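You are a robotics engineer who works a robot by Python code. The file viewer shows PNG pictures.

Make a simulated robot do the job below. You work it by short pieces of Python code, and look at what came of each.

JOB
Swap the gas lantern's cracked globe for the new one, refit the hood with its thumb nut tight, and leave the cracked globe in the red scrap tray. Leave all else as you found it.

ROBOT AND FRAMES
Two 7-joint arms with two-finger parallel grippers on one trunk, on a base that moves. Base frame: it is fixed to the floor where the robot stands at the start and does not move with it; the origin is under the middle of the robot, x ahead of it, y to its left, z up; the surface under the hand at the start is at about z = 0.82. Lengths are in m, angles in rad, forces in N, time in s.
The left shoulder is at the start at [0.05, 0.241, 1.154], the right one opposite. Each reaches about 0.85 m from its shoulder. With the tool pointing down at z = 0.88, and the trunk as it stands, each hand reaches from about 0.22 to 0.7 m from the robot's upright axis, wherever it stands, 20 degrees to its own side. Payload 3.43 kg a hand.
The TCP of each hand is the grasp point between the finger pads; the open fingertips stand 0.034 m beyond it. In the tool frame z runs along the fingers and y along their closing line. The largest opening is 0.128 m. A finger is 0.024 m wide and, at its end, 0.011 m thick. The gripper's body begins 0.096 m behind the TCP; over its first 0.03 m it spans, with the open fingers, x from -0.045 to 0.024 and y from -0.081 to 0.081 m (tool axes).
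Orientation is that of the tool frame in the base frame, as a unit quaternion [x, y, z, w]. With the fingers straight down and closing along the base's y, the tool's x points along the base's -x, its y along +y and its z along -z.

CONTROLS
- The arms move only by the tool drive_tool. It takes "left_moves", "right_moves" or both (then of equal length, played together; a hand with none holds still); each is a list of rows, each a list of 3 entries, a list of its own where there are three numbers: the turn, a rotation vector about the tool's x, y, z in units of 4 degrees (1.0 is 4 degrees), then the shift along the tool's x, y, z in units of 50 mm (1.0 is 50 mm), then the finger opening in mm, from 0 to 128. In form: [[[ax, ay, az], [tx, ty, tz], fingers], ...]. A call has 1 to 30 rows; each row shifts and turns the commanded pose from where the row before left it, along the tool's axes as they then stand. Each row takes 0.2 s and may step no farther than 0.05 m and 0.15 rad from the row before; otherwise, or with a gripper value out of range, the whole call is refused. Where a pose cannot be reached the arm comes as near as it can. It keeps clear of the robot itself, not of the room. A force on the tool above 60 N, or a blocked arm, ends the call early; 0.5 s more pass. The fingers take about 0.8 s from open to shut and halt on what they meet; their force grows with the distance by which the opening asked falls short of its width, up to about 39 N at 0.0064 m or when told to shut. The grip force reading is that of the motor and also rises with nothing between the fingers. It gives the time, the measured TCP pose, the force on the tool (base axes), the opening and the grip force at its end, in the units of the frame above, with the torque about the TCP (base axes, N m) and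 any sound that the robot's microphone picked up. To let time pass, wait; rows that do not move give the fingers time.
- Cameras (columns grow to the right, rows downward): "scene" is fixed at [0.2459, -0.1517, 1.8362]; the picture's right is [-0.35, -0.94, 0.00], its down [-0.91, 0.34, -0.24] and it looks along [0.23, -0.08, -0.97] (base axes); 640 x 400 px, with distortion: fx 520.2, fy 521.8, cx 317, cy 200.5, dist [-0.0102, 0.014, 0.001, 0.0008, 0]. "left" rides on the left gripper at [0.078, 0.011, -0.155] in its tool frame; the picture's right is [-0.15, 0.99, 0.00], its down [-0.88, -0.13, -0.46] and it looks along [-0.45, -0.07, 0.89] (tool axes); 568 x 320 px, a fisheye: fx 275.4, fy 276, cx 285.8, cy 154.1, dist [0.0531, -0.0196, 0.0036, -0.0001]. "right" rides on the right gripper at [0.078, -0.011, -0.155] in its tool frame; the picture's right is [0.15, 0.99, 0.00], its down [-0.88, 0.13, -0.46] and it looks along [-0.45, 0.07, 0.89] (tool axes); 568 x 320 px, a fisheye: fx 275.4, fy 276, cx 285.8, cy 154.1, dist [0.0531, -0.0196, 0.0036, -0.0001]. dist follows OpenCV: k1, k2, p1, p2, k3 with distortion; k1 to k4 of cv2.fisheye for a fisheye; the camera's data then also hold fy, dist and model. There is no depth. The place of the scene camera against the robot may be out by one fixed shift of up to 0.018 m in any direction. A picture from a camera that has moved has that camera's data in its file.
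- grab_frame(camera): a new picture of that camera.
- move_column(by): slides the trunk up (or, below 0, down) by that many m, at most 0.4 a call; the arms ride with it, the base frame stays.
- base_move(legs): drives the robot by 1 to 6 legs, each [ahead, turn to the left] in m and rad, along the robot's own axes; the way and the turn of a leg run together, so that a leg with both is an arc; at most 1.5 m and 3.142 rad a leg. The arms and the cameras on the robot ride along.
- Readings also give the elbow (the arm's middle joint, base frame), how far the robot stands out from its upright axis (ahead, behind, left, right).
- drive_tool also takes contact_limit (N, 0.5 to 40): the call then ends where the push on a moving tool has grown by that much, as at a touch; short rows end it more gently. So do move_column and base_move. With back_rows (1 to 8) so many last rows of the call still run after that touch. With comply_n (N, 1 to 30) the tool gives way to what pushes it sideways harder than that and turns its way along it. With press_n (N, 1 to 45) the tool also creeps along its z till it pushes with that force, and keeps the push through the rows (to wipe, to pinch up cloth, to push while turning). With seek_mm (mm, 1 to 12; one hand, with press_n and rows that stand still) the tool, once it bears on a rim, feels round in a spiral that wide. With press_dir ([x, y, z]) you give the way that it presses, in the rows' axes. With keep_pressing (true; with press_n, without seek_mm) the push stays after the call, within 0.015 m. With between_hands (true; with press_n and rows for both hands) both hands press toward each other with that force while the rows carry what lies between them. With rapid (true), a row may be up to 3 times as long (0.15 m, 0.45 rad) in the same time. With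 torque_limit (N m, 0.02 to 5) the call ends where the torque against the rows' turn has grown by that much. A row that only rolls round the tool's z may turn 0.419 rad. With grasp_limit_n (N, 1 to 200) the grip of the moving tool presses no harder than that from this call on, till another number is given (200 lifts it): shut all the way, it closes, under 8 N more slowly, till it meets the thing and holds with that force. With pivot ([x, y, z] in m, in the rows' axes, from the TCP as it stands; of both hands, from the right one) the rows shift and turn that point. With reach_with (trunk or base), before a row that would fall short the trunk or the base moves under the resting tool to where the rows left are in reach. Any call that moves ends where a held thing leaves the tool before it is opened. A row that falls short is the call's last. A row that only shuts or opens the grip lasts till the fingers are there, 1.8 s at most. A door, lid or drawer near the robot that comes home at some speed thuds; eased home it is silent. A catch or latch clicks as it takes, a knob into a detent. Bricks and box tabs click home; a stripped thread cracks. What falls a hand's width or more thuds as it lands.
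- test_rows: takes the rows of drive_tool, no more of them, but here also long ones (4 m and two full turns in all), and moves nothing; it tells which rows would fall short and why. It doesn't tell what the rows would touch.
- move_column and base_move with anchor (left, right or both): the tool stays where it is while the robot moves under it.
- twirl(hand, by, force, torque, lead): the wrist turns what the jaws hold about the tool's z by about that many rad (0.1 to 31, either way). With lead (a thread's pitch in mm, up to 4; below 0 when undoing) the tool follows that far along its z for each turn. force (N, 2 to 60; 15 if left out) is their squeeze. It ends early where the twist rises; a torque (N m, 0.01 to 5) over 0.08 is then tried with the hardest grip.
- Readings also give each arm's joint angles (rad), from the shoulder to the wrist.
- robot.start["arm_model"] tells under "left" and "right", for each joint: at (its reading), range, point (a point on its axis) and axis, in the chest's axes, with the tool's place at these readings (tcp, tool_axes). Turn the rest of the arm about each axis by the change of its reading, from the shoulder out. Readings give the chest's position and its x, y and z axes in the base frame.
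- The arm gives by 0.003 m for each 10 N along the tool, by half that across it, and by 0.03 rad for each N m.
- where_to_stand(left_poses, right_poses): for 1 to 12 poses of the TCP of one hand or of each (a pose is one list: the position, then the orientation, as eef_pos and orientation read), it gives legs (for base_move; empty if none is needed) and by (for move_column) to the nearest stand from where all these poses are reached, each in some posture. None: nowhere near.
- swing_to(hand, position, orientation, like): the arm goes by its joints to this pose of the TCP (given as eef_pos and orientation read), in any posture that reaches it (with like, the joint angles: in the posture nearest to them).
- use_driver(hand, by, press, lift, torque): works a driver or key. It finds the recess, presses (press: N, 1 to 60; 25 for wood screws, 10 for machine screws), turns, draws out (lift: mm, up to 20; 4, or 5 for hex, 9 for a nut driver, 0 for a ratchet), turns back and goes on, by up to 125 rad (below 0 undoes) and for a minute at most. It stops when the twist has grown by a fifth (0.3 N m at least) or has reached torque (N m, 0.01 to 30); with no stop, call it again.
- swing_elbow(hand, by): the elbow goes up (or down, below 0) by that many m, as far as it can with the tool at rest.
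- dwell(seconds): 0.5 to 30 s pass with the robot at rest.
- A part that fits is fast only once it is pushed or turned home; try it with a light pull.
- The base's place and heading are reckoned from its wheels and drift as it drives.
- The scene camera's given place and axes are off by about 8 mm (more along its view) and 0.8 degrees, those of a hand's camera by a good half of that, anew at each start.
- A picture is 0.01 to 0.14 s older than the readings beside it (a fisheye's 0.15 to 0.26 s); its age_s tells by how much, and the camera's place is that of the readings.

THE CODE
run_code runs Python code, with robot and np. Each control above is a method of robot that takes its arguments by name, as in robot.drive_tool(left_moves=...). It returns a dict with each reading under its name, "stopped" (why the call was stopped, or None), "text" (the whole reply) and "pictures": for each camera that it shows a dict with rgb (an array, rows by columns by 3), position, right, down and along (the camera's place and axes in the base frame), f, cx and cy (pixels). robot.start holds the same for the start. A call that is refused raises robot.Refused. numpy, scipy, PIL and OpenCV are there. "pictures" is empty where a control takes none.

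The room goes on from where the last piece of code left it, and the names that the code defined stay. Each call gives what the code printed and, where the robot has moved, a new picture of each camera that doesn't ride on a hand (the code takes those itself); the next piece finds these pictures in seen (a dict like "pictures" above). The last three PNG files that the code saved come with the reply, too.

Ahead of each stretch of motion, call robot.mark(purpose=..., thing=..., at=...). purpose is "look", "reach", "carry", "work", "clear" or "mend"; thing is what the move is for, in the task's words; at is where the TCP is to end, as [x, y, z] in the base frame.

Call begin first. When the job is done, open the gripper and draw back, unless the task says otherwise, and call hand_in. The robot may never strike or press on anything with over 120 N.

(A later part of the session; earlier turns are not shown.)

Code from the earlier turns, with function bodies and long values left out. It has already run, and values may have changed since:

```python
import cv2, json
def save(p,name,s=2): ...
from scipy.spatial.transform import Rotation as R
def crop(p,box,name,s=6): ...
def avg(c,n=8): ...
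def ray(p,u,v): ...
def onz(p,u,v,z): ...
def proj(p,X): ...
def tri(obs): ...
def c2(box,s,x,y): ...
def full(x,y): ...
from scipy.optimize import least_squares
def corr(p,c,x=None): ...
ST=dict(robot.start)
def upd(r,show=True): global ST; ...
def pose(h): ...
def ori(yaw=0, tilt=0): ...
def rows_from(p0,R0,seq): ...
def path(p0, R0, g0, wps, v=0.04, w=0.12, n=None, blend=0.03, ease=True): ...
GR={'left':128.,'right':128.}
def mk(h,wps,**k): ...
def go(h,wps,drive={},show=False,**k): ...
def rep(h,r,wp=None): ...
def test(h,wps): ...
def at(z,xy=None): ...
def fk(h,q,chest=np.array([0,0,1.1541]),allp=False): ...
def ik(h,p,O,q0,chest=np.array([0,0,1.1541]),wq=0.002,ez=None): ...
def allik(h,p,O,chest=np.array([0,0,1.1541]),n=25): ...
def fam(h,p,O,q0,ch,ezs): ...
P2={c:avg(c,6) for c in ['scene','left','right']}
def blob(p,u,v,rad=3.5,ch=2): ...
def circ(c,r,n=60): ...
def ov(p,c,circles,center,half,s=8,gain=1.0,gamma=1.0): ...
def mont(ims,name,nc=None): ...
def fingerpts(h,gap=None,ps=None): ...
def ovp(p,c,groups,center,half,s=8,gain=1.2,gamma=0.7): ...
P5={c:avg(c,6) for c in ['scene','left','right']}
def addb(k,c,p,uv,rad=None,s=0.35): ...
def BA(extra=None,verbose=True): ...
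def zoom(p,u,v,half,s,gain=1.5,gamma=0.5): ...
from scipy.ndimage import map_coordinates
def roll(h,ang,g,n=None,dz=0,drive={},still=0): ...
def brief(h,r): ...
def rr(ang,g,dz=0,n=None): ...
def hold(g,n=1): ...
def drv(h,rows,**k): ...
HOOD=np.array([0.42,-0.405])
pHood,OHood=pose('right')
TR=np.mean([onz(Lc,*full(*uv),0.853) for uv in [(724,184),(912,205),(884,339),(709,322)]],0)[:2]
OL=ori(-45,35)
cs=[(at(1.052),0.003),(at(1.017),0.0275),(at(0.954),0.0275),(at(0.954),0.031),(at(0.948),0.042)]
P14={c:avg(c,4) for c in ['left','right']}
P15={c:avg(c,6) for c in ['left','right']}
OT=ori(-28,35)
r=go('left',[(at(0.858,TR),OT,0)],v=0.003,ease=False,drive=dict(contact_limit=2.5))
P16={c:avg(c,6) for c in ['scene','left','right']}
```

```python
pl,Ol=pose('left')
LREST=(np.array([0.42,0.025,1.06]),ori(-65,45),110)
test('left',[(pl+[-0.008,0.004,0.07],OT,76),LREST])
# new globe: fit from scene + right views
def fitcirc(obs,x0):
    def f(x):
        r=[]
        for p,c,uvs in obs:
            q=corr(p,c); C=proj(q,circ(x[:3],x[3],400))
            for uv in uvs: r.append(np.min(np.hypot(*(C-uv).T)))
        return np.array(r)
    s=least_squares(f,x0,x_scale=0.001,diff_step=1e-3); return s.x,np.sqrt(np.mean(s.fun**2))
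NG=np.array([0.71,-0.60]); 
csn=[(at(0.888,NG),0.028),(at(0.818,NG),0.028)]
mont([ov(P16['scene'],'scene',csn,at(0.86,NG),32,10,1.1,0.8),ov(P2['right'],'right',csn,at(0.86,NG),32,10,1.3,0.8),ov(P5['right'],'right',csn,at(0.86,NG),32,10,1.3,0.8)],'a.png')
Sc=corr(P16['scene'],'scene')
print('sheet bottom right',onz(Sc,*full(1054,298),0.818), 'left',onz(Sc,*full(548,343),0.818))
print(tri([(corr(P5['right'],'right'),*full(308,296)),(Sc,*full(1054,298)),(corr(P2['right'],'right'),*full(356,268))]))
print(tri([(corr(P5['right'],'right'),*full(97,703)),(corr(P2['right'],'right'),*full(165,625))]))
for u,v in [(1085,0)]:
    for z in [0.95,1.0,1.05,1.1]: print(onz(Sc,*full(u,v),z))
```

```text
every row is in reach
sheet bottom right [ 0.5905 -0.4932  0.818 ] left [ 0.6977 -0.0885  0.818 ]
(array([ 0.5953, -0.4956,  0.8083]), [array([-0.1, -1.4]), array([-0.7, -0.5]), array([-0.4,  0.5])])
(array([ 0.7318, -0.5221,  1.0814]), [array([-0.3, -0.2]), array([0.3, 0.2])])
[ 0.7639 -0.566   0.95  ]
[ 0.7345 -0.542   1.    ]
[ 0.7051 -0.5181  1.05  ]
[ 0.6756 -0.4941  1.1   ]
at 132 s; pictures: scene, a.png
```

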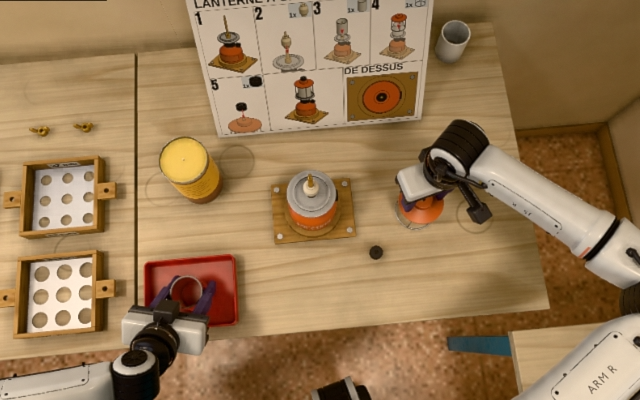

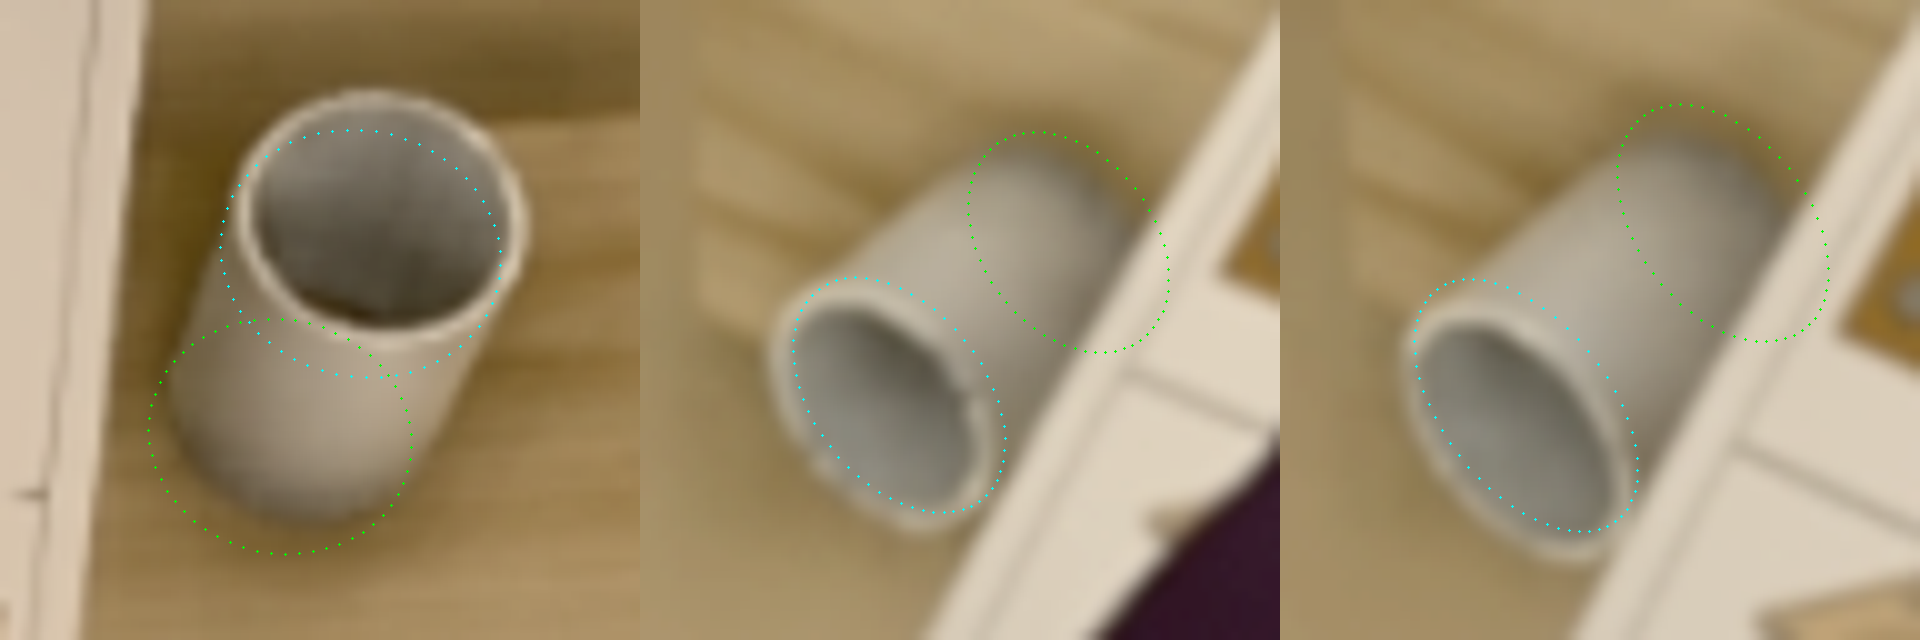

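```python
robot.mark(purpose='clear',thing='cracked globe',at=list(LREST[0]))
rows=hold(76)+[]
GR['left']=76
rows+=mk('left',[(pl+[-0.008,0.004,0.075],OT,78),LREST],v=0.035,blend=0.02)
r=drv('left',rows)
Sc=corr(P16['scene'],'scene')
u,v=proj(Sc,at(0.888,NG))[0]; NG=onz(Sc,u+2.3,v-3.8,0.888)[:2]; print(NG)
csn=[(at(0.888,NG),0.028),(at(0.818,NG),0.028)]
mont([ov(P16['scene'],'scene',csn,at(0.86,NG),32,10,1.1,0.8),ov(P2['right'],'right',csn,at(0.86,NG),32,10,1.3,0.8),ov(P5['right'],'right',csn,at(0.86,NG),32,10,1.3,0.8)],'a.png')
print('floor corner',onz(Sc,*full(1500,335),0),onz(Sc,*full(1560,500),0),onz(Sc,*full(1310,345),0))
# gripper outline from the scene picture with the left hand at the tray
def box(ps,xs,ys,zs):
    p,O=ps; pts_=[]
    for a in np.linspace(0,1,12):
        for x in xs:
            for y in ys: pts_.append([x,y,zs[0]+a*(zs[1]-zs[0])])
        for x in xs:
            for z in zs: pts_.append([x,ys[0]+a*(ys[1]-ys[0]),z])
        for y in ys:
            for z in zs: pts_.append([xs[0]+a*(xs[1]-xs[0]),y,z])
    return p+O.apply(pts_)
mont([ovp(P16['scene'],'scene',[box((pl,Ol),(-.024,.024),(-.075,.075),(-.096,-.15))],pl+Ol.apply([0,0,-.11]),60,7),
      ovp(P16['scene'],'scene',[box(pose('right'),(-.024,.024),(-.075,.075),(-.096,-.15))],pHood+[0,0,.11],60,7)],'b.png')
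P17={c:avg(c,6) for c in ['scene','left','right']}
save(P17['left'],'c.png',2.5)
```

```text
t 135.3 None [0.4216 0.0245 1.0597] yaw 2.013 F [0.2, 0.2, 0.1] T [0.02, -0.04, -0.02] gap 0.1103 grip 0.1 j7 -2.822 []
[ 0.7163 -0.6078]
floor corner [ 0.5831 -1.3721  0.    ] [ 0.3279 -1.3333  0.    ] [ 0.6659 -1.1009  0.    ]
at 135 s; pictures: scene, a.png, b.png, c.png
```

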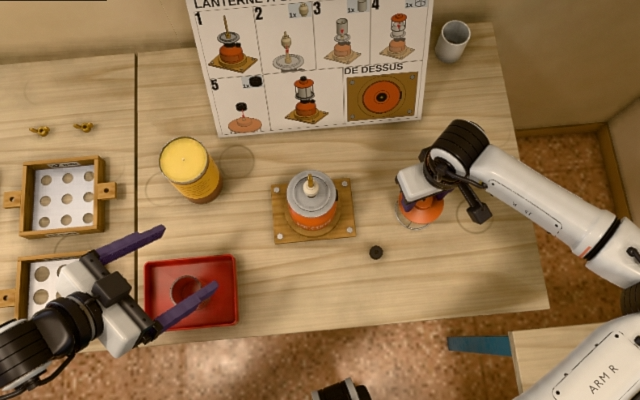

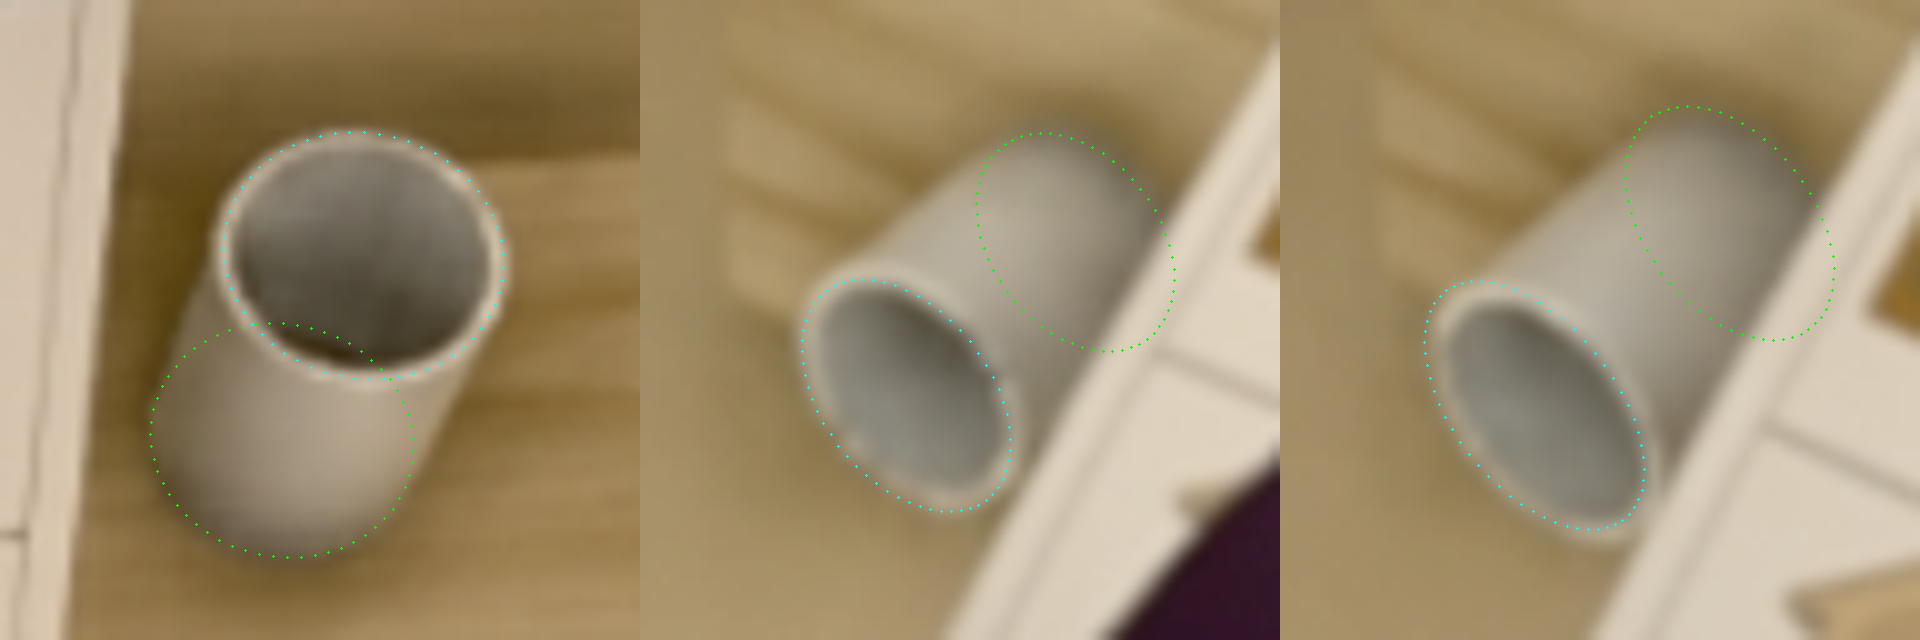

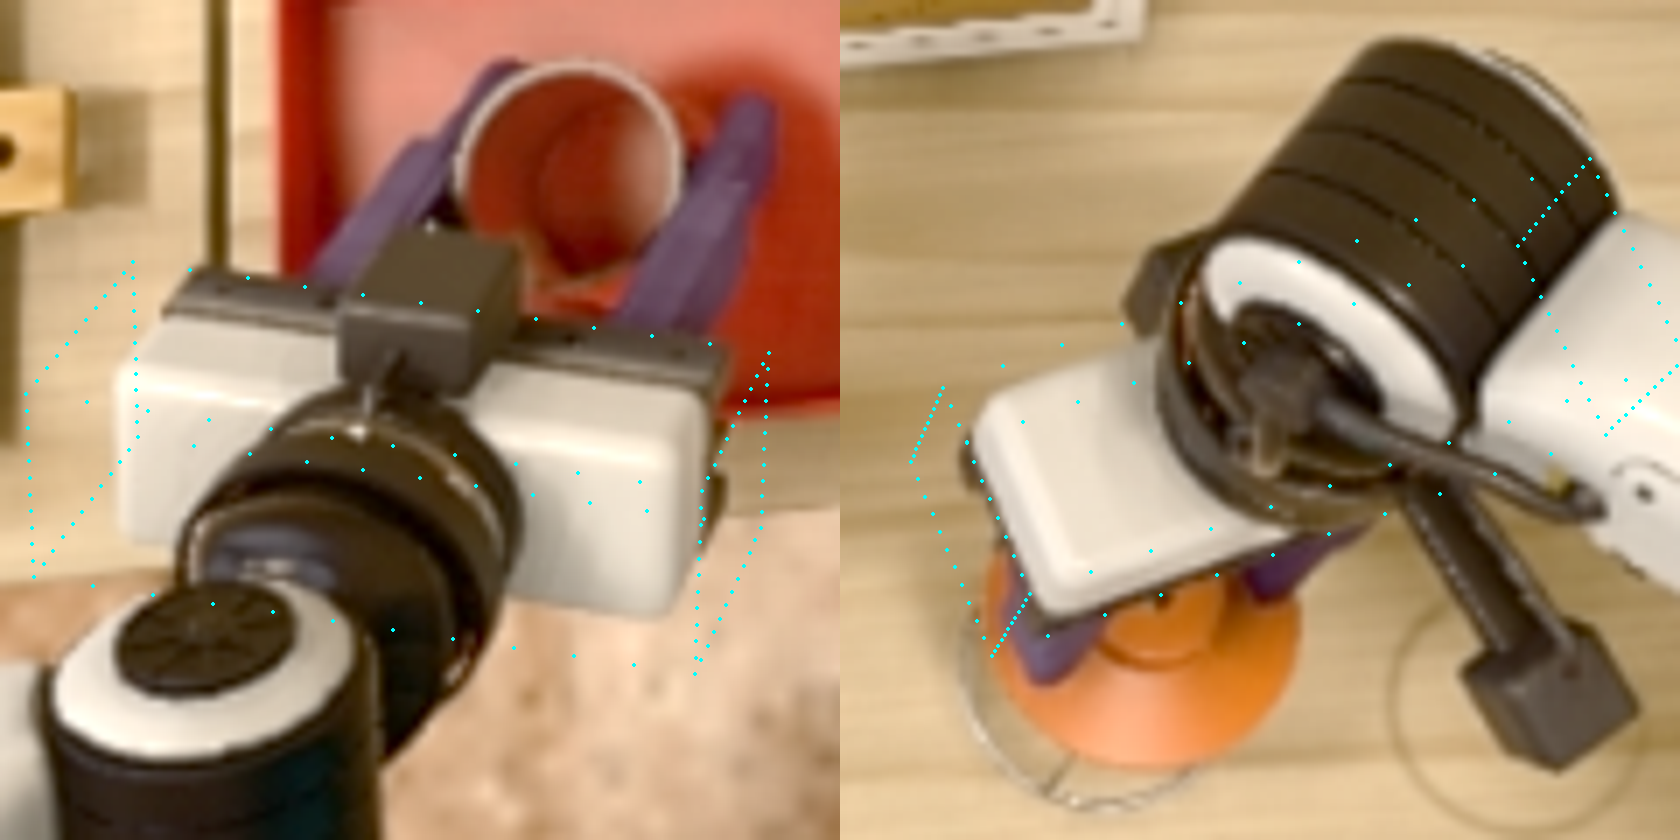

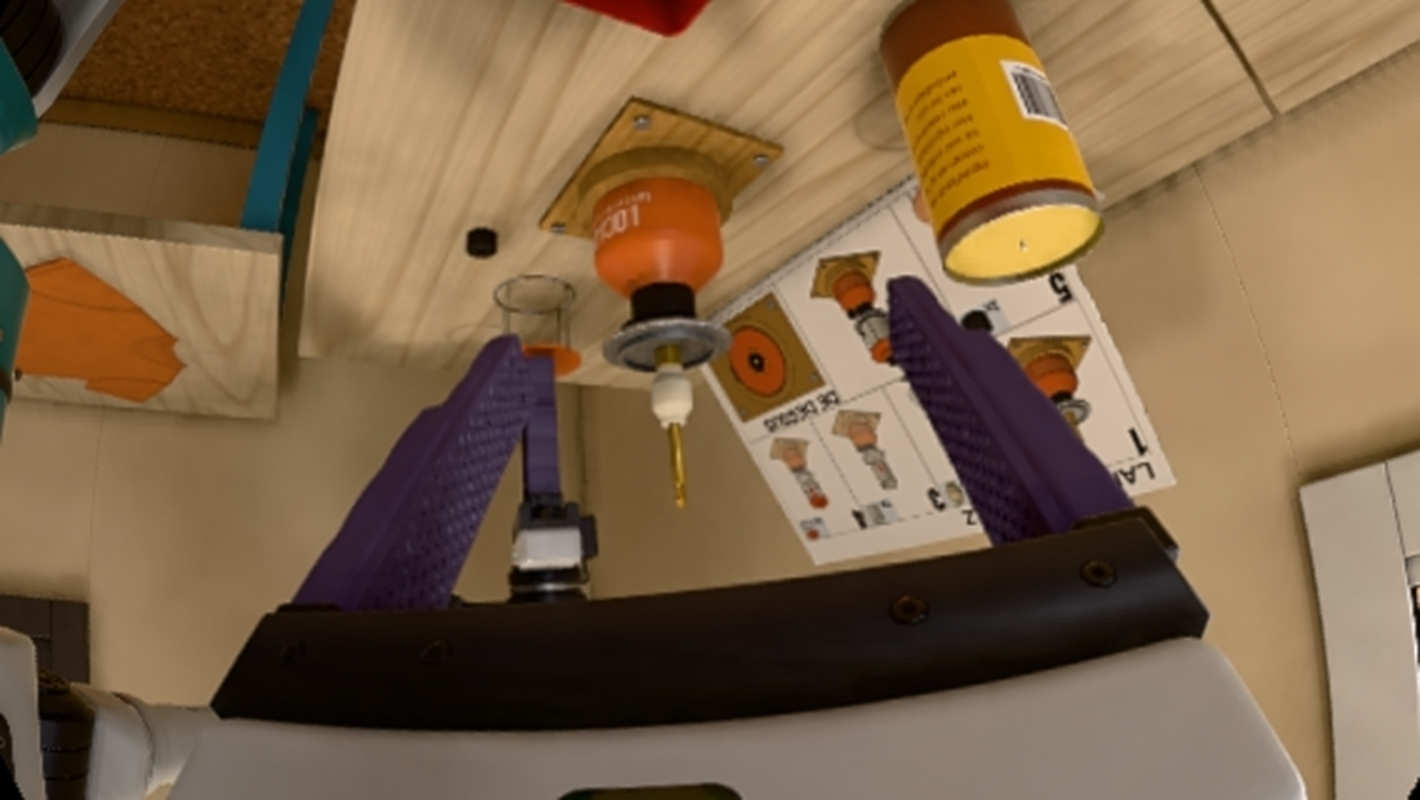

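```python
qR=np.array(ST['right_joint angles']); print(qR,ST['chest position'])
def sheet_clear(p,O,g=0.076):
    # least distance of hand boxes from the sheet's right edge
    a=np.array([0.591,-0.4935,0.815]);b=np.array([0.732,-0.522,1.081]); E=a+np.linspace(0,1,80)[:,None]*(b-a)
    E=np.concatenate([E+k*np.array([0.254,0.967,0]) for k in np.linspace(0,0.3,31)])
    T=O.inv().apply(E-p); out=[]
    for lo,hi in [([-.024,-.067,-.15],[.024,.067,-.096]),([-.045,-.022,-.13],[0,.022,-.096]),([-.013,-g/2-.02,-.096],[.013,g/2+.02,.034]),([-.045,-.045,-.29],[.045,.045,-.14]),([0,-.035,-.19],[.105,.02,-.14])]:
        out.append(np.min(np.linalg.norm(np.maximum(np.maximum(np.array(lo)-T,T-np.array(hi)),0),axis=1)))
    return np.round(out,3)
for tilt,yaw in [(55,-8),(58,-5),(62,-5),(62,0)]:
    O=ori(yaw,tilt); d=O.apply([0,0,1]); pg=at(0.865,NG)-0.008*d
    print(tilt,yaw,'clear',sheet_clear(pg,O))
    for cz in [1.2,1.15,1.1]:
        q,e,a,el=ik('right',pg,O,np.array([1.3,0.9,-1.8,0.7,-2.0,0.5,-2.2]),np.array([0,0,cz])); print('   ',cz,np.round(q,2),round(e,4),round(a,3),el)
    for yl in [30,50]:
        for z in [0.998,1.125]:
            q,e,a,el=ik('right',at(z),ori(yl,tilt),np.array([1.3,1.1,-1.6,2.2,-2.4,1.1,-2.0]),np.array([0,0,1.2])); print('      lantern',yl,z,np.round(q,2),round(e,4),round(a,3),el)
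```

```text
[ 1.829  1.292 -1.991  1.824 -1.543  1.382 -2.628] [0.0004, 0.0009, 1.2044]
55 -8 clear [0.025 0.069 0.034 0.062 0.086]
    1.2 [ 1.31  0.67 -2.55  0.26 -2.57 -0.4  -1.26] 0.0 0.0 [ 0.2877 -0.4237  1.1182]
    1.15 [ 1.36  0.99 -1.77  0.85 -1.57  0.24 -2.98] 0.0177 0.058 [ 0.2327 -0.4887  1.1067]
    1.1 [ 1.48  1.03 -1.8   0.91 -1.57  0.33 -2.98] 0.0149 0.052 [ 0.2253 -0.4968  1.0801]
      lantern 30 0.998 [ 1.34  1.37 -1.58  2.3  -2.4   0.6  -2.35] 0.0 0.0 [ 0.129  -0.541   1.1813]
      lantern 30 1.125 [ 1.57  1.37 -1.33  2.31 -1.86  0.89 -2.59] 0.0 0.0 [ 0.1312 -0.541   1.2045]
      lantern 50 0.998 [ 2.19  1.24 -2.55  2.16 -1.8   0.19 -2.98] 0.0158 0.06 [ 0.1511 -0.5302  1.2519]
      lantern 50 1.125 [ 1.68  1.35 -1.46  2.23 -1.57  0.78 -2.98] 0.0267 0.104 [ 0.1363 -0.5394  1.2116]
58 -5 clear [0.029 0.073 0.038 0.07  0.093]
    1.2 [ 1.21  0.65 -2.41  0.14 -2.55 -0.49 -1.38] 0.0013 0.001 [ 0.2834 -0.418   1.0962]
    1.15 [ 1.52  0.8  -2.55  0.55 -2.51 -0.34 -1.48] 0.0 0.0 [ 0.2739 -0.4547  1.1223]
    1.1 [ 1.49  1.06 -1.85  0.96 -1.57  0.23 -2.98] 0.0198 0.072 [ 0.2172 -0.5023  1.0805]
      lantern 30 0.998 [ 1.31  1.39 -1.59  2.31 -2.52  0.54 -2.26] 0.0 0.0 [ 0.1231 -0.5424  1.1798]
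      lantern 30 1.125 [ 1.55  1.4  -1.35  2.33 -1.93  0.81 -2.56] 0.0 0.0 [ 0.1217 -0.5434  1.2031]
      lantern 50 0.998 [ 2.16  1.26 -2.55  2.16 -1.83  0.12 -2.98] 0.0156 0.058 [ 0.1469 -0.5329  1.2449]
      lantern 50 1.125 [ 2.09  1.37 -1.96  2.25 -1.57  0.6  -2.98] 0.027 0.106 [ 0.1234 -0.5411  1.2337]
62 -5 clear [0.03  0.073 0.038 0.073 0.094]
    1.2 [ 1.19  0.68 -2.29  0.19 -2.42 -0.45 -1.59] 0.0001 0.0 [ 0.2785 -0.4233  1.0946]
    1.15 [ 1.47  0.84 -2.4   0.59 -2.37 -0.3  -1.73] 0.0 0.0 [ 0.2642 -0.4634  1.1146]
    1.1 [ 1.69  0.89 -2.55  0.75 -2.44 -0.26 -1.64] 0.0 0.0 [ 0.255  -0.4745  1.1078]
      lantern 30 0.998 [ 1.24  1.41 -1.58  2.31 -2.73  0.47 -2.11] 0.0 0.0 [ 0.1164 -0.5437  1.177 ]
      lantern 30 1.125 [ 1.53  1.44 -1.38  2.36 -2.02  0.71 -2.51] 0.0 0.0 [ 0.11   -0.5459  1.2014]
      lantern 50 0.998 [ 2.12  1.29 -2.55  2.15 -1.88  0.03 -2.98] 0.0151 0.055 [ 0.1425 -0.5354  1.2367]
      lantern 50 1.125 [ 2.56  1.32 -2.55  2.27 -1.58  0.36 -2.98] 0.0268 0.106 [ 0.1117 -0.5387  1.2646]
62 0 clear [0.039 0.08  0.045 0.082 0.104]
    1.2 [ 1.16  0.68 -2.22  0.13 -2.52 -0.56 -1.59] 0.0087 0.011 [ 0.2759 -0.4236  1.0896]
    1.15 [ 1.39  0.8  -2.39  0.41 -2.48 -0.49 -1.61] 0.0 0.0 [ 0.2705 -0.4531  1.0956]
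    1.1 [ 1.63  0.87 -2.54  0.62 -2.5  -0.42 -1.58] 0.0 0.0 [ 0.2603 -0.4698  1.0958]
      lantern 30 0.998 [ 1.24  1.41 -1.58  2.31 -2.73  0.47 -2.11] 0.0 0.0 [ 0.1164 -0.5437  1.177 ]
      lantern 30 1.125 [ 1.53  1.44 -1.38  2.36 -2.02  0.71 -2.51] 0.0 0.0 [ 0.11   -0.5459  1.2014]
      lantern 50 0.998 [ 2.12  1.29 -2.55  2.15 -1.88  0.03 -2.98] 0.0151 0.055 [ 0.1425 -0.5354  1.2367]
      lantern 50 1.125 [ 2.56  1.32 -2.55  2.27 -1.58  0.36 -2.98] 0.0268 0.106 [ 0.1117 -0.5387  1.2646]
at 135 s; pictures: none, as the robot has not moved
```

```python
for tilt,yaw in [(50,-12),(55,-10),(58,-8),(60,-5)]:
  for dz in [0,0.06]:
    O=ori(yaw,tilt); d=O.apply([0,0,1]); pg=at(0.865,NG)-0.008*d; U=np.array([0,0,dz])
    print(tilt,yaw,dz,sheet_clear(pg,O)[:3],end=' ')
    Ol2=ori(15,tilt)
    test('right',[(pHood+[0,0,0.06]+U,ori(0,0),60),(pg-0.12*d+[0,-0.01,0.02]+U,O,80),(pg+U,O,80),(pg-0.14*d+[0,0,0.03]+U,O,80),(at(1.125)-[0.02,0.1,0],Ol2,80),(at(1.125),Ol2,80),(at(1.0),Ol2,80),(at(1.125),Ol2,80),(at(1.0,HOOD),ori(0,0),50),(pHood,ori(0,0),50)])
```

```text
50 -12 0 [0.019 0.064 0.028] right hand would fall short: row 3, 4 (row 3: joint 7 at its end (1 is at the shoulder); short by 0.053 m and 0.0 rad; another posture of the arm reaches the last pose; with reach_with the robot looks for a place from which the rows are in reach)
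50 -12 0.06 [0.019 0.064 0.028] right hand would fall short: row 3 (row 3: joint 7 at its end (1 is at the shoulder); short by 0.04 m and 0.0 rad; another posture of the arm reaches the last pose; with reach_with the robot looks for a place from which the rows are in reach)
55 -10 0 [0.022 0.067 0.031] right hand would fall short: row 3, 4 (row 3: joint 7 at its end (1 is at the shoulder); short by 0.058 m and 0.0 rad; another posture of the arm reaches the last pose; with reach_with the robot looks for a place from which the rows are in reach)
55 -10 0.06 [0.022 0.067 0.031] right hand would fall short: row 3 (row 3: joint 7 at its end (1 is at the shoulder); short by 0.044 m and 0.0 rad; another posture of the arm reaches the last pose; with reach_with the robot looks for a place from which the rows are in reach)
58 -8 0 [0.025 0.069 0.034] every row is in reach
58 -8 0.06 [0.025 0.069 0.034] right hand would fall short: row 3, 4 (row 3: joint 7 at its end (1 is at the shoulder); short by 0.063 m and 0.0 rad; another posture of the arm reaches the last pose; with reach_with the robot looks for a place from which the rows are in reach)
60 -5 0 [0.03  0.073 0.038] right hand would fall short: row 3 (row 3: joint 7 at its end (1 is at the shoulder); short by 0.13 m and 0.017 rad; another posture of the arm reaches the last pose; with reach_with the robot looks for a place from which the rows are in reach)
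60 -5 0.06 [0.03  0.073 0.038] right hand would fall short: row 3, 4 (row 3: joint 7 at its end (1 is at the shoulder); short by 0.13 m and 0.017 rad; another posture of the arm reaches the last pose; with reach_with the robot looks for a place from which the rows are in reach)
at 135 s; pictures: scene
```

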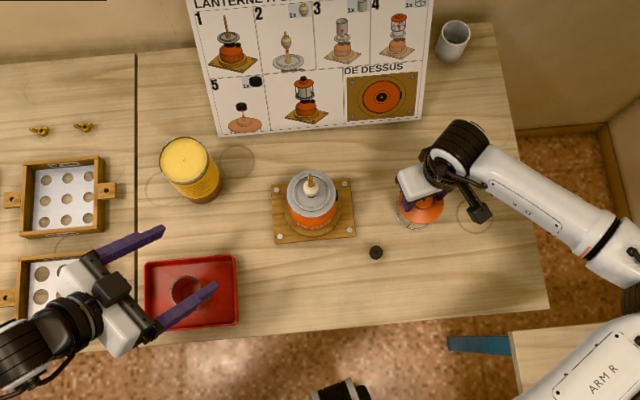

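```python
def rz(deg): return R.from_euler('z',deg,degrees=True)
for tilt,yaw in [(50,-12),(55,-10),(55,-6),(58,-8),(60,-5)]:
  for dz in [0,0.06]:
    O=ori(yaw,tilt)*rz(180); d=O.apply([0,0,1]); pg=at(0.865,NG)-0.008*d; U=np.array([0,0,dz])
    print(tilt,yaw,dz,sheet_clear(pg,O),end=' ')
    Ol2=ori(25,tilt)*rz(180)
    test('right',[(pHood+[0,0,0.06]+U,ori(0,0),60),(np.array([0.5,-0.52,1.0])+U,ori(yaw,tilt/2)*rz(100),80),(pg-0.12*d+[0,-0.01,0.02]+U,O,80),(pg+U,O,80),(pg-0.14*d+[0,0,0.03]+U,O,80),(at(1.125)-[0.02,0.1,0],Ol2,80),(at(1.125),Ol2,80),(at(1.0),Ol2,80),(at(1.125),Ol2,80),(at(1.0,HOOD),ori(0,0)*rz(180),50),(pHood,ori(0,0)*rz(180),50)])
```

```text
50 -12 0 [0.019 0.064 0.028 0.052 0.055] every row is in reach
50 -12 0.06 [0.019 0.064 0.028 0.052 0.055] every row is in reach
55 -10 0 [0.022 0.067 0.031 0.059 0.062] every row is in reach
55 -10 0.06 [0.022 0.067 0.031 0.059 0.062] every row is in reach
55 -6 0 [0.027 0.073 0.037 0.066 0.067] every row is in reach
55 -6 0.06 [0.027 0.073 0.037 0.066 0.067] every row is in reach
58 -8 0 [0.025 0.071 0.034 0.065 0.068] every row is in reach
58 -8 0.06 [0.025 0.071 0.034 0.065 0.068] every row is in reach
60 -5 0 [0.03  0.075 0.038 0.071 0.075] every row is in reach
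60 -5 0.06 [0.03  0.075 0.038 0.071 0.075] every row is in reach
at 135 s; pictures: scene
```

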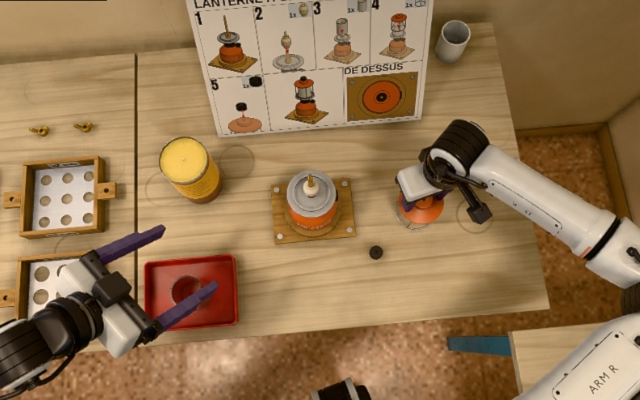

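```python
TILT=55; YG=-8
OG=ori(YG,TILT)*rz(180); dG=OG.apply([0,0,1]); pg=at(0.865,NG)-0.008*dG
p0,O0=pose('right')
wps=[(p0+[0,0,0.055],ori(0,2)*rz(22),62),(np.array([0.48,-0.50,1.01]),ori(-3,24)*rz(95),80),(np.array([0.565,-0.585,0.98]),ori(-7,47)*rz(160),84),(pg-0.105*dG,OG,84)]
seq=path(p0,O0,GR['right'],wps,v=0.035,w=0.135,blend=0.025)
print(len(seq),min(sheet_clear(p,O,0.084).min() for p,O,g in seq))
rows=rows_from(p0,O0,seq); print(max(np.linalg.norm(r_[0])*np.radians(4) for r_ in rows))
for p,O,g in seq[:9]: print(p,p+O.apply([0,0,.034]))
print(robot.test_rows(right_moves=rows)['text'])
```

```text
27 0.029
0.13082266400594983
[ 0.4195 -0.4058  0.9416] [ 0.4198 -0.4057  0.9076]
[ 0.4195 -0.4058  0.9602] [ 0.4202 -0.4057  0.9263]
[ 0.4199 -0.4064  0.9779] [ 0.4209 -0.4063  0.9439]
[ 0.4231 -0.4114  0.9874] [ 0.425  -0.4109  0.9534]
[ 0.4288 -0.4202  0.9899] [ 0.4318 -0.4192  0.9561]
[ 0.4345 -0.4292  0.9922] [ 0.4388 -0.4277  0.9585]
[ 0.4403 -0.4382  0.9944] [ 0.4459 -0.4364  0.961 ]
[ 0.4461 -0.4471  0.9967] [ 0.453  -0.4453  0.9635]
[ 0.4518 -0.4561  0.999 ] [ 0.46   -0.4543  0.966 ]
every row is in reach
at 135 s; pictures: scene
```

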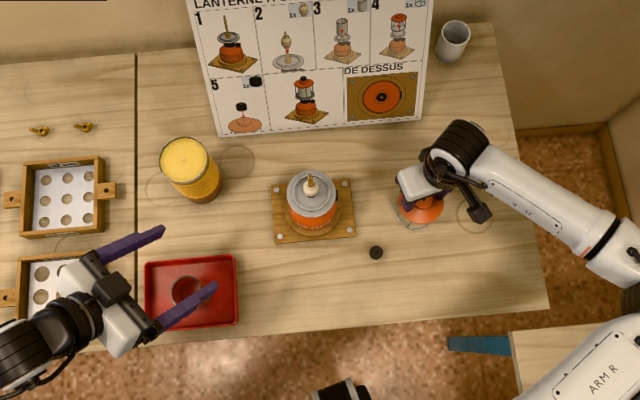

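```python
robot.mark(purpose='reach',thing='new globe',at=list(pg))
r=upd(robot.drive_tool(right_moves=rows+hold(84)),False); GR['right']=84; rep('right',r,wps[-1])
P18={c:avg(c,6) for c in ['scene','right']}
G=[circ(*c) for c in csn]+[fingerpts('right')]
mont([ovp(P18['right'],'right',G,at(0.87,NG),90,5),ovp(P18['scene'],'scene',G,at(0.9,NG)-[.04,0,0],75,6)],'a.png')
save(P18['right'],'b.png',2.5)
```

```text
right t 141.4 stop None pos [ 0.6234 -0.591   0.9288] F [0.4, 0.1, -0.7] T [-0.03, 0.0, 0.0] gap 0.0833 grip 0.0 
   q [1.532, 1.258, -2.012, 1.232, -1.791, 0.169, 0.417] elbow [0.1589, -0.5307, 1.1912] chest [0.0009, 0.0009, 1.2059] ('err mm', array([-1.2,  3.9, -1. ]), 'deg', array([-0.1 , -0.28,  0.2 ]))
   > right joints allow a turn about the tool's z of: [2.618, -4.189]
at 141 s; pictures: scene, a.png, b.png
```

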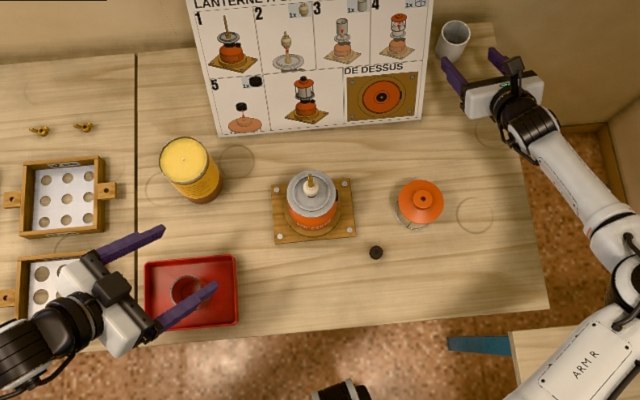

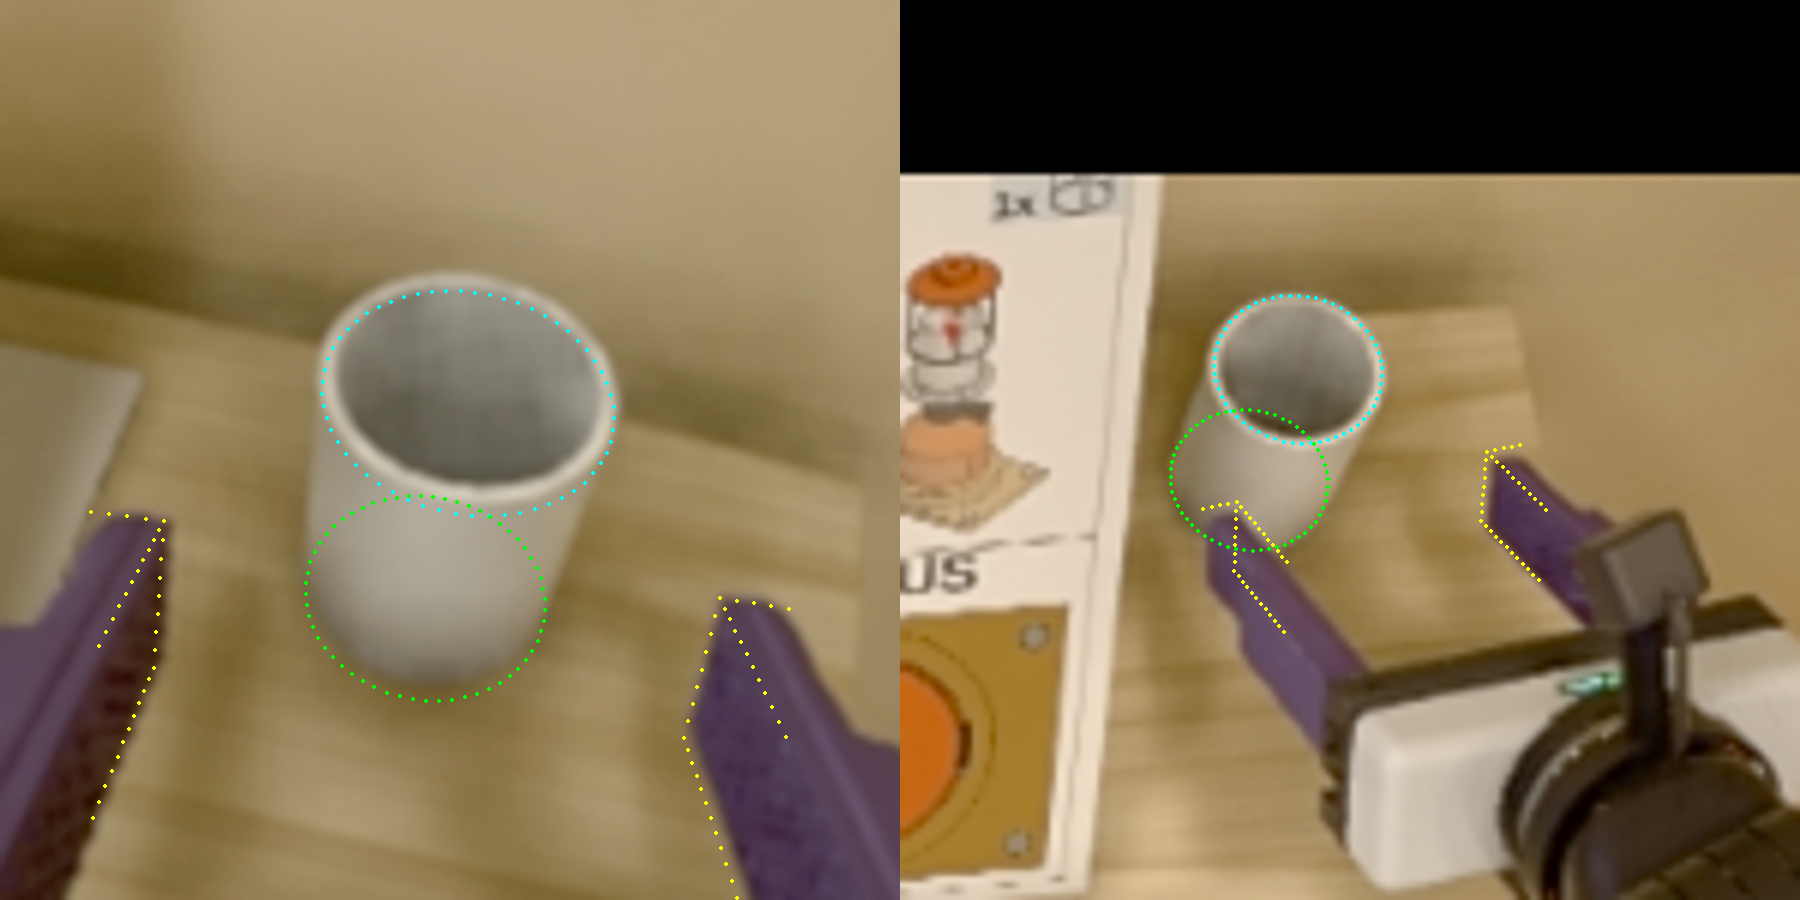

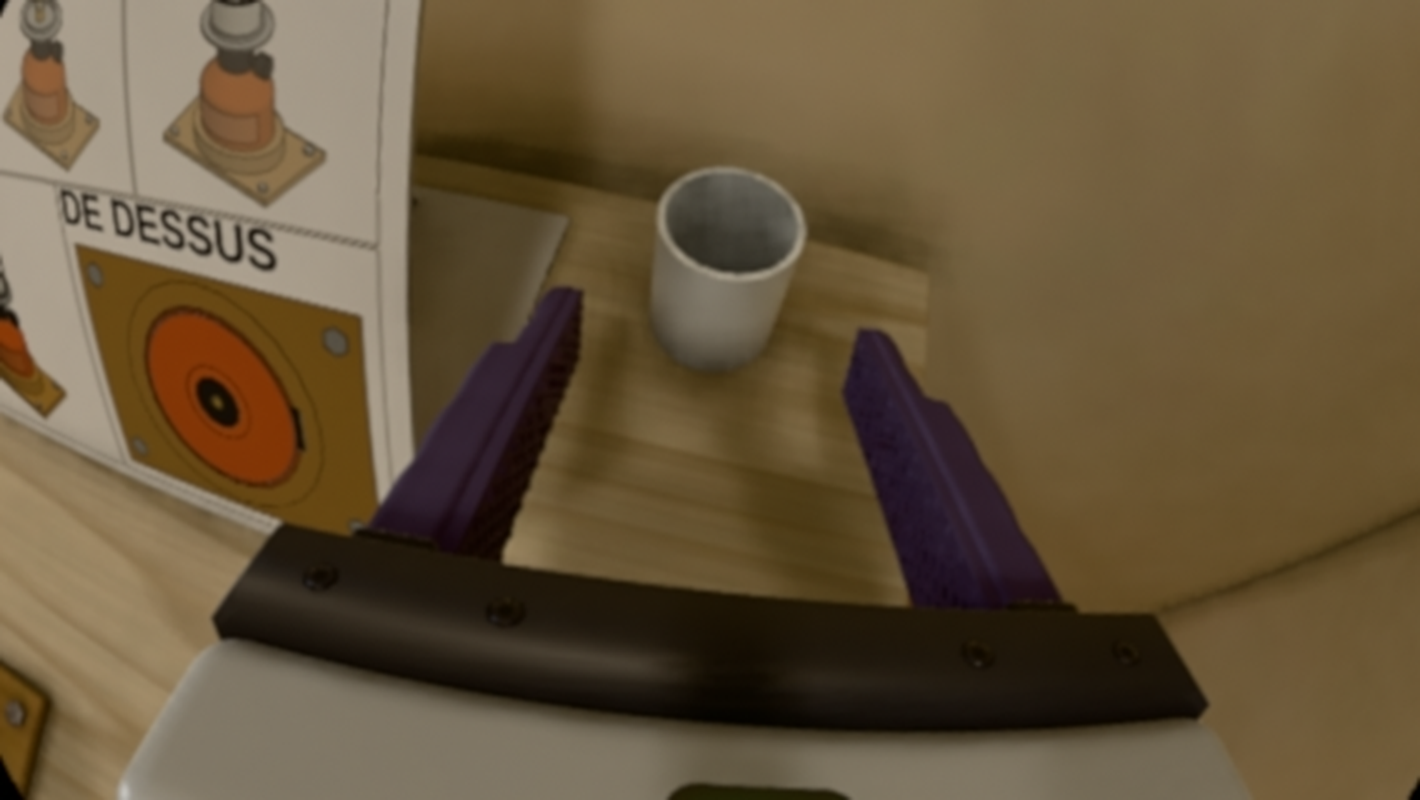

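```python
NG=NG+[0.002,0]; pg=at(0.866,NG)-0.008*dG
rows=mk('right',[(pg,OG,74)],v=0.018)+hold(74)
t=robot.test_rows(right_moves=rows)['text']; print(t)
if 'every row' in t:
    r=upd(robot.drive_tool(right_moves=rows),False); GR['right']=74; rep('right',r,(pg,OG))
    P19={c:avg(c,6) for c in ['scene','right']}
    csn=[(at(0.889,NG),0.028),(at(0.818,NG),0.028)]
    G=[circ(*c) for c in csn]+[fingerpts('right')]
    mont([ovp(P19['right'],'right',G,at(0.87,NG),90,5),ovp(P19['scene'],'scene',G,at(0.9,NG)-[.04,0,0],75,6)],'a.png')
```

```text
right hand would fall short: row 8 (row 8: the arm is stretched; short by 0.003 m and 0.0 rad; the last pose is in reach with the trunk moved by -0.05 m; with reach_with the robot looks for a place from which the rows are in reach)
at 141 s; pictures: scene
```

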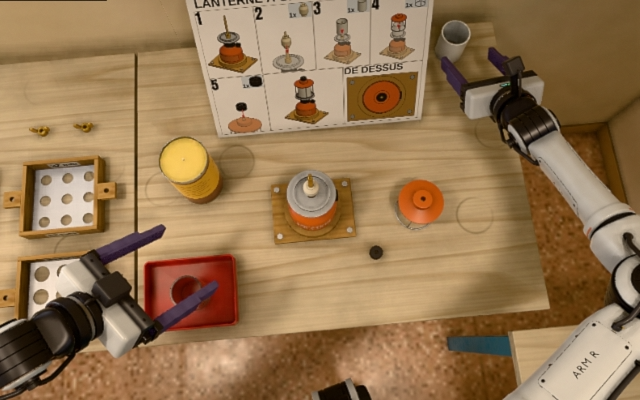

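```python
r=upd(robot.move_column(by=-0.05),False); rep('right',r)
rows=mk('right',[(pg,OG,74)],v=0.018)+hold(74)
t=robot.test_rows(right_moves=rows)['text']; print(t)
print(min(sheet_clear(p,O,0.084).min() for p,O,g in path(*pose('right'),84,[(pg,OG,74)],v=0.018)))
if 'every row' in t:
    r=upd(robot.drive_tool(right_moves=rows),False); GR['right']=74; rep('right',r,(pg,OG))
    P19={c:avg(c,6) for c in ['scene','right']}
    csn=[(at(0.889,NG),0.028),(at(0.818,NG),0.028)]
    G=[circ(*c) for c in csn]+[fingerpts('right')]
    mont([ovp(P19['right'],'right',G,at(0.87,NG),90,5),ovp(P19['scene'],'scene',G,at(0.9,NG)-[.04,0,0],75,6)],'a.png')
```

```text
right t 142.6 stop None pos [ 0.6231 -0.5927  0.8791] F [-0.4, 0.3, -0.5] T [-0.01, -0.03, 0.03] gap 0.0833 grip 0.0 
   q [1.548, 1.257, -2.033, 1.232, -1.785, 0.166, 0.417] elbow [0.1614, -0.5334, 1.1412] chest [-0.0004, 0.001, 1.1544] 
every row is in reach
0.024
right t 144.4 stop None pos [ 0.7115 -0.6073  0.8699] F [0.0, 0.5, -0.2] T [-0.02, -0.01, -0.01] gap 0.074 grip 0.0 
   q [1.255, 0.864, -1.538, 0.532, -1.021, 0.38, -0.557] elbow [0.2552, -0.4646, 1.0871] chest [-0.0004, 0.0009, 1.1544] ('err mm', array([-0.3, -0.4, -0.7]), 'deg', array([ 0.34,  0.05, -0.1 ]))
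   > right joints allow a turn about the tool's z of: [4.189, -2.443]
at 144 s; pictures: scene, a.png
```

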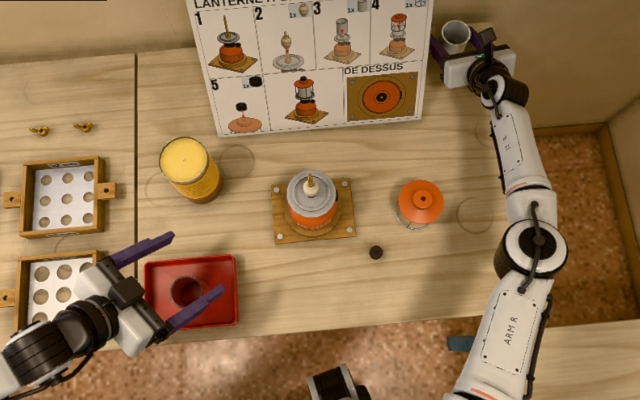

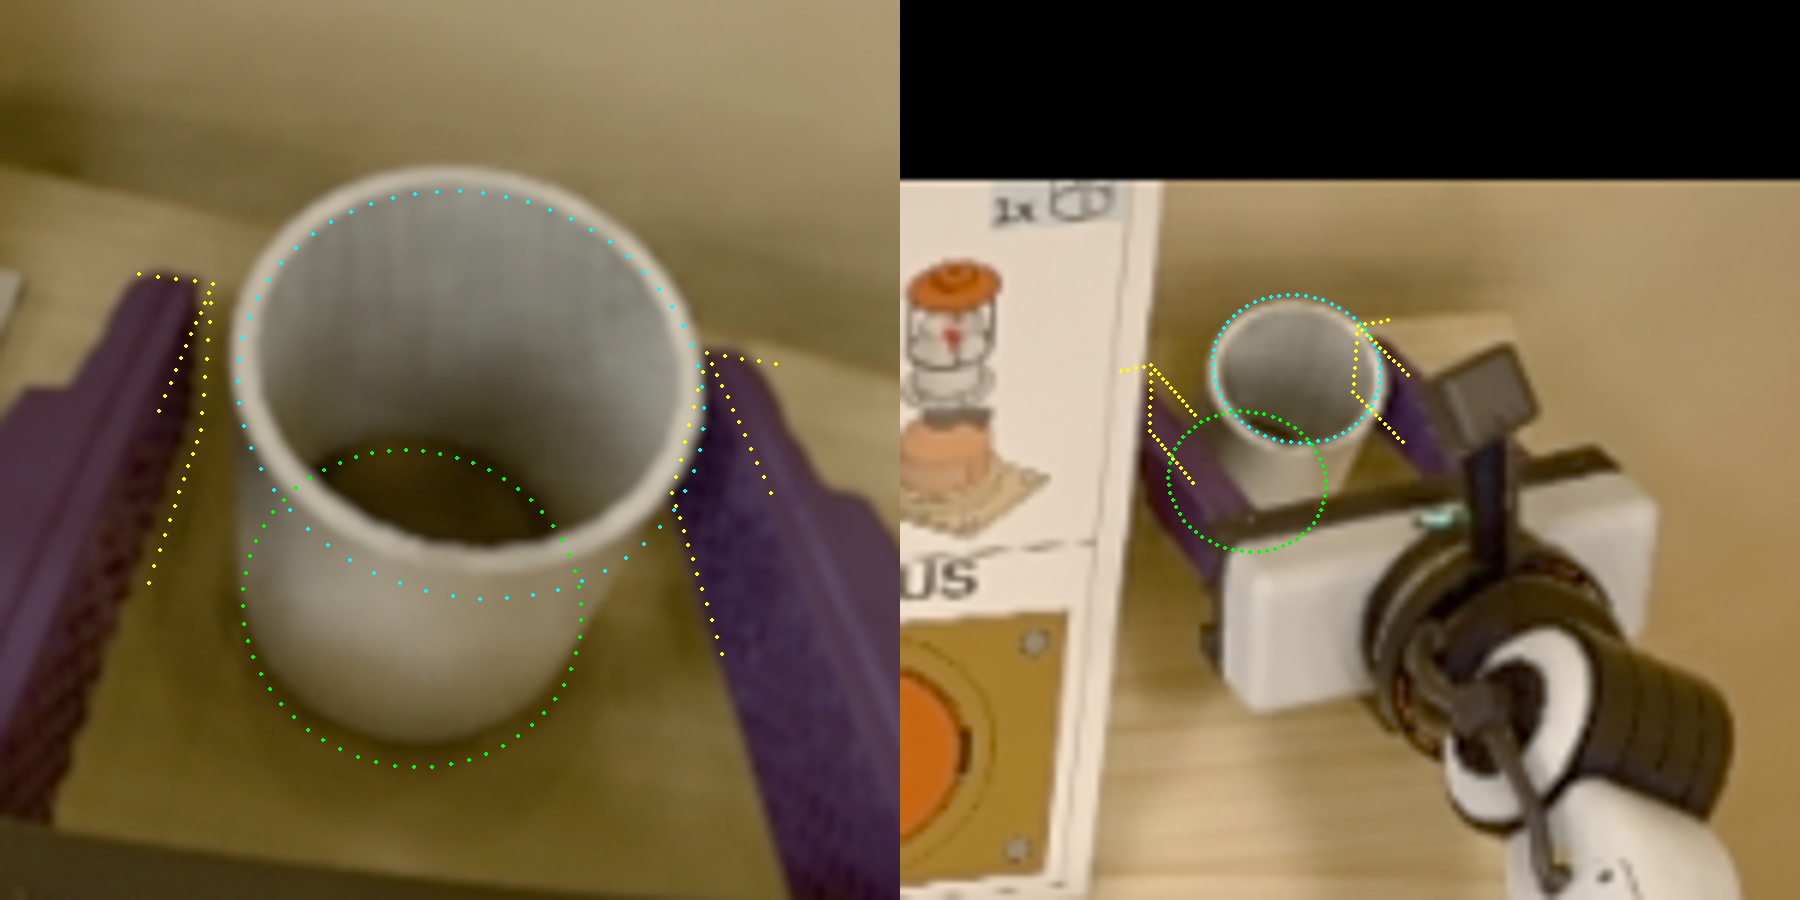

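```python
r=drv('right',hold(0)+hold(0,3),grasp_limit_n=12)
P20={c:avg(c,8) for c in ['scene','right']}
pG0,OG0=pose('right')
def rimfit(p,c,center,r=0.0268,O=None,band=5,n=72,skip=None,fixz=True,verbose=True):
    # ridge of the bright rim -> circle centre
    q=corr(p,c); g=cv2.GaussianBlur(p['rgb'].astype(np.float32).mean(2),(0,0),0.5); center=np.array(center,float)
    for it in range(3):
        C=proj(q,circ(center,r,n+1))[:-1]; c0=proj(q,center)[0]; pts_=[]
        for k,uv in enumerate(C):
            tg=C[(k+1)%n]-C[k-1]; nn=np.array([tg[1],-tg[0]]); nn/=np.linalg.norm(nn); s=np.arange(-band,band+.01,.1)
            f=lambda o: map_coordinates(g,[uv[1]+(s+o)*nn[1],uv[0]+(s+o)*nn[0]],order=3)
            sc=np.minimum(f(0)-f(-2.8),f(0)-f(2.8)); j=np.argmax(sc)
            if sc[j]>6 and 0<j<len(s)-1: pts_.append(uv+s[j]*nn)
        Pz=np.array([onz(q,u,v,center[2]) for u,v in pts_])
        s=least_squares(lambda x:np.hypot(*(Pz[:,:2]-x[:2]).T)-x[2],[center[0],center[1],r],loss='soft_l1',f_scale=0.0003)
        center[:2]=s.x[:2]; band=3
    if verbose: print('rim',center,'r',round(s.x[2],5),'n',len(Pz),'rms',np.round(np.std(s.fun),5))
    return center,s.x[2]
for z in [0.886,0.889,0.892]: cc,rr_=rimfit(P20['right'],'right',at(z,NG+[0.003,0]),band=7)
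cc,rr_=rimfit(P20['right'],'right',at(0.889,NG+[0.003,0]),band=7)
G=[circ(cc,0.028),circ(at(0.818,cc),0.028),fingerpts('right')]
mont([ovp(P20['right'],'right',G,at(0.87,NG),90,8)],'a.png')
```

```text
t 147.2 None [ 0.7116 -0.6075  0.8702] yaw -0.15 F [0.02, 0.1, -0.03] T [-0.02, 0.04, -0.04] gap 0.0568 grip 10.9 j7 -0.553 []
rim [ 0.723  -0.6076  0.886 ] r 0.02751 n 72 rms 0.00021
rim [ 0.7211 -0.607   0.889 ] r 0.02692 n 72 rms 0.0002
rim [ 0.7192 -0.6065  0.892 ] r 0.02633 n 72 rms 0.0002
rim [ 0.7211 -0.607   0.889 ] r 0.02692 n 72 rms 0.0002
at 147 s; pictures: scene, a.png
```

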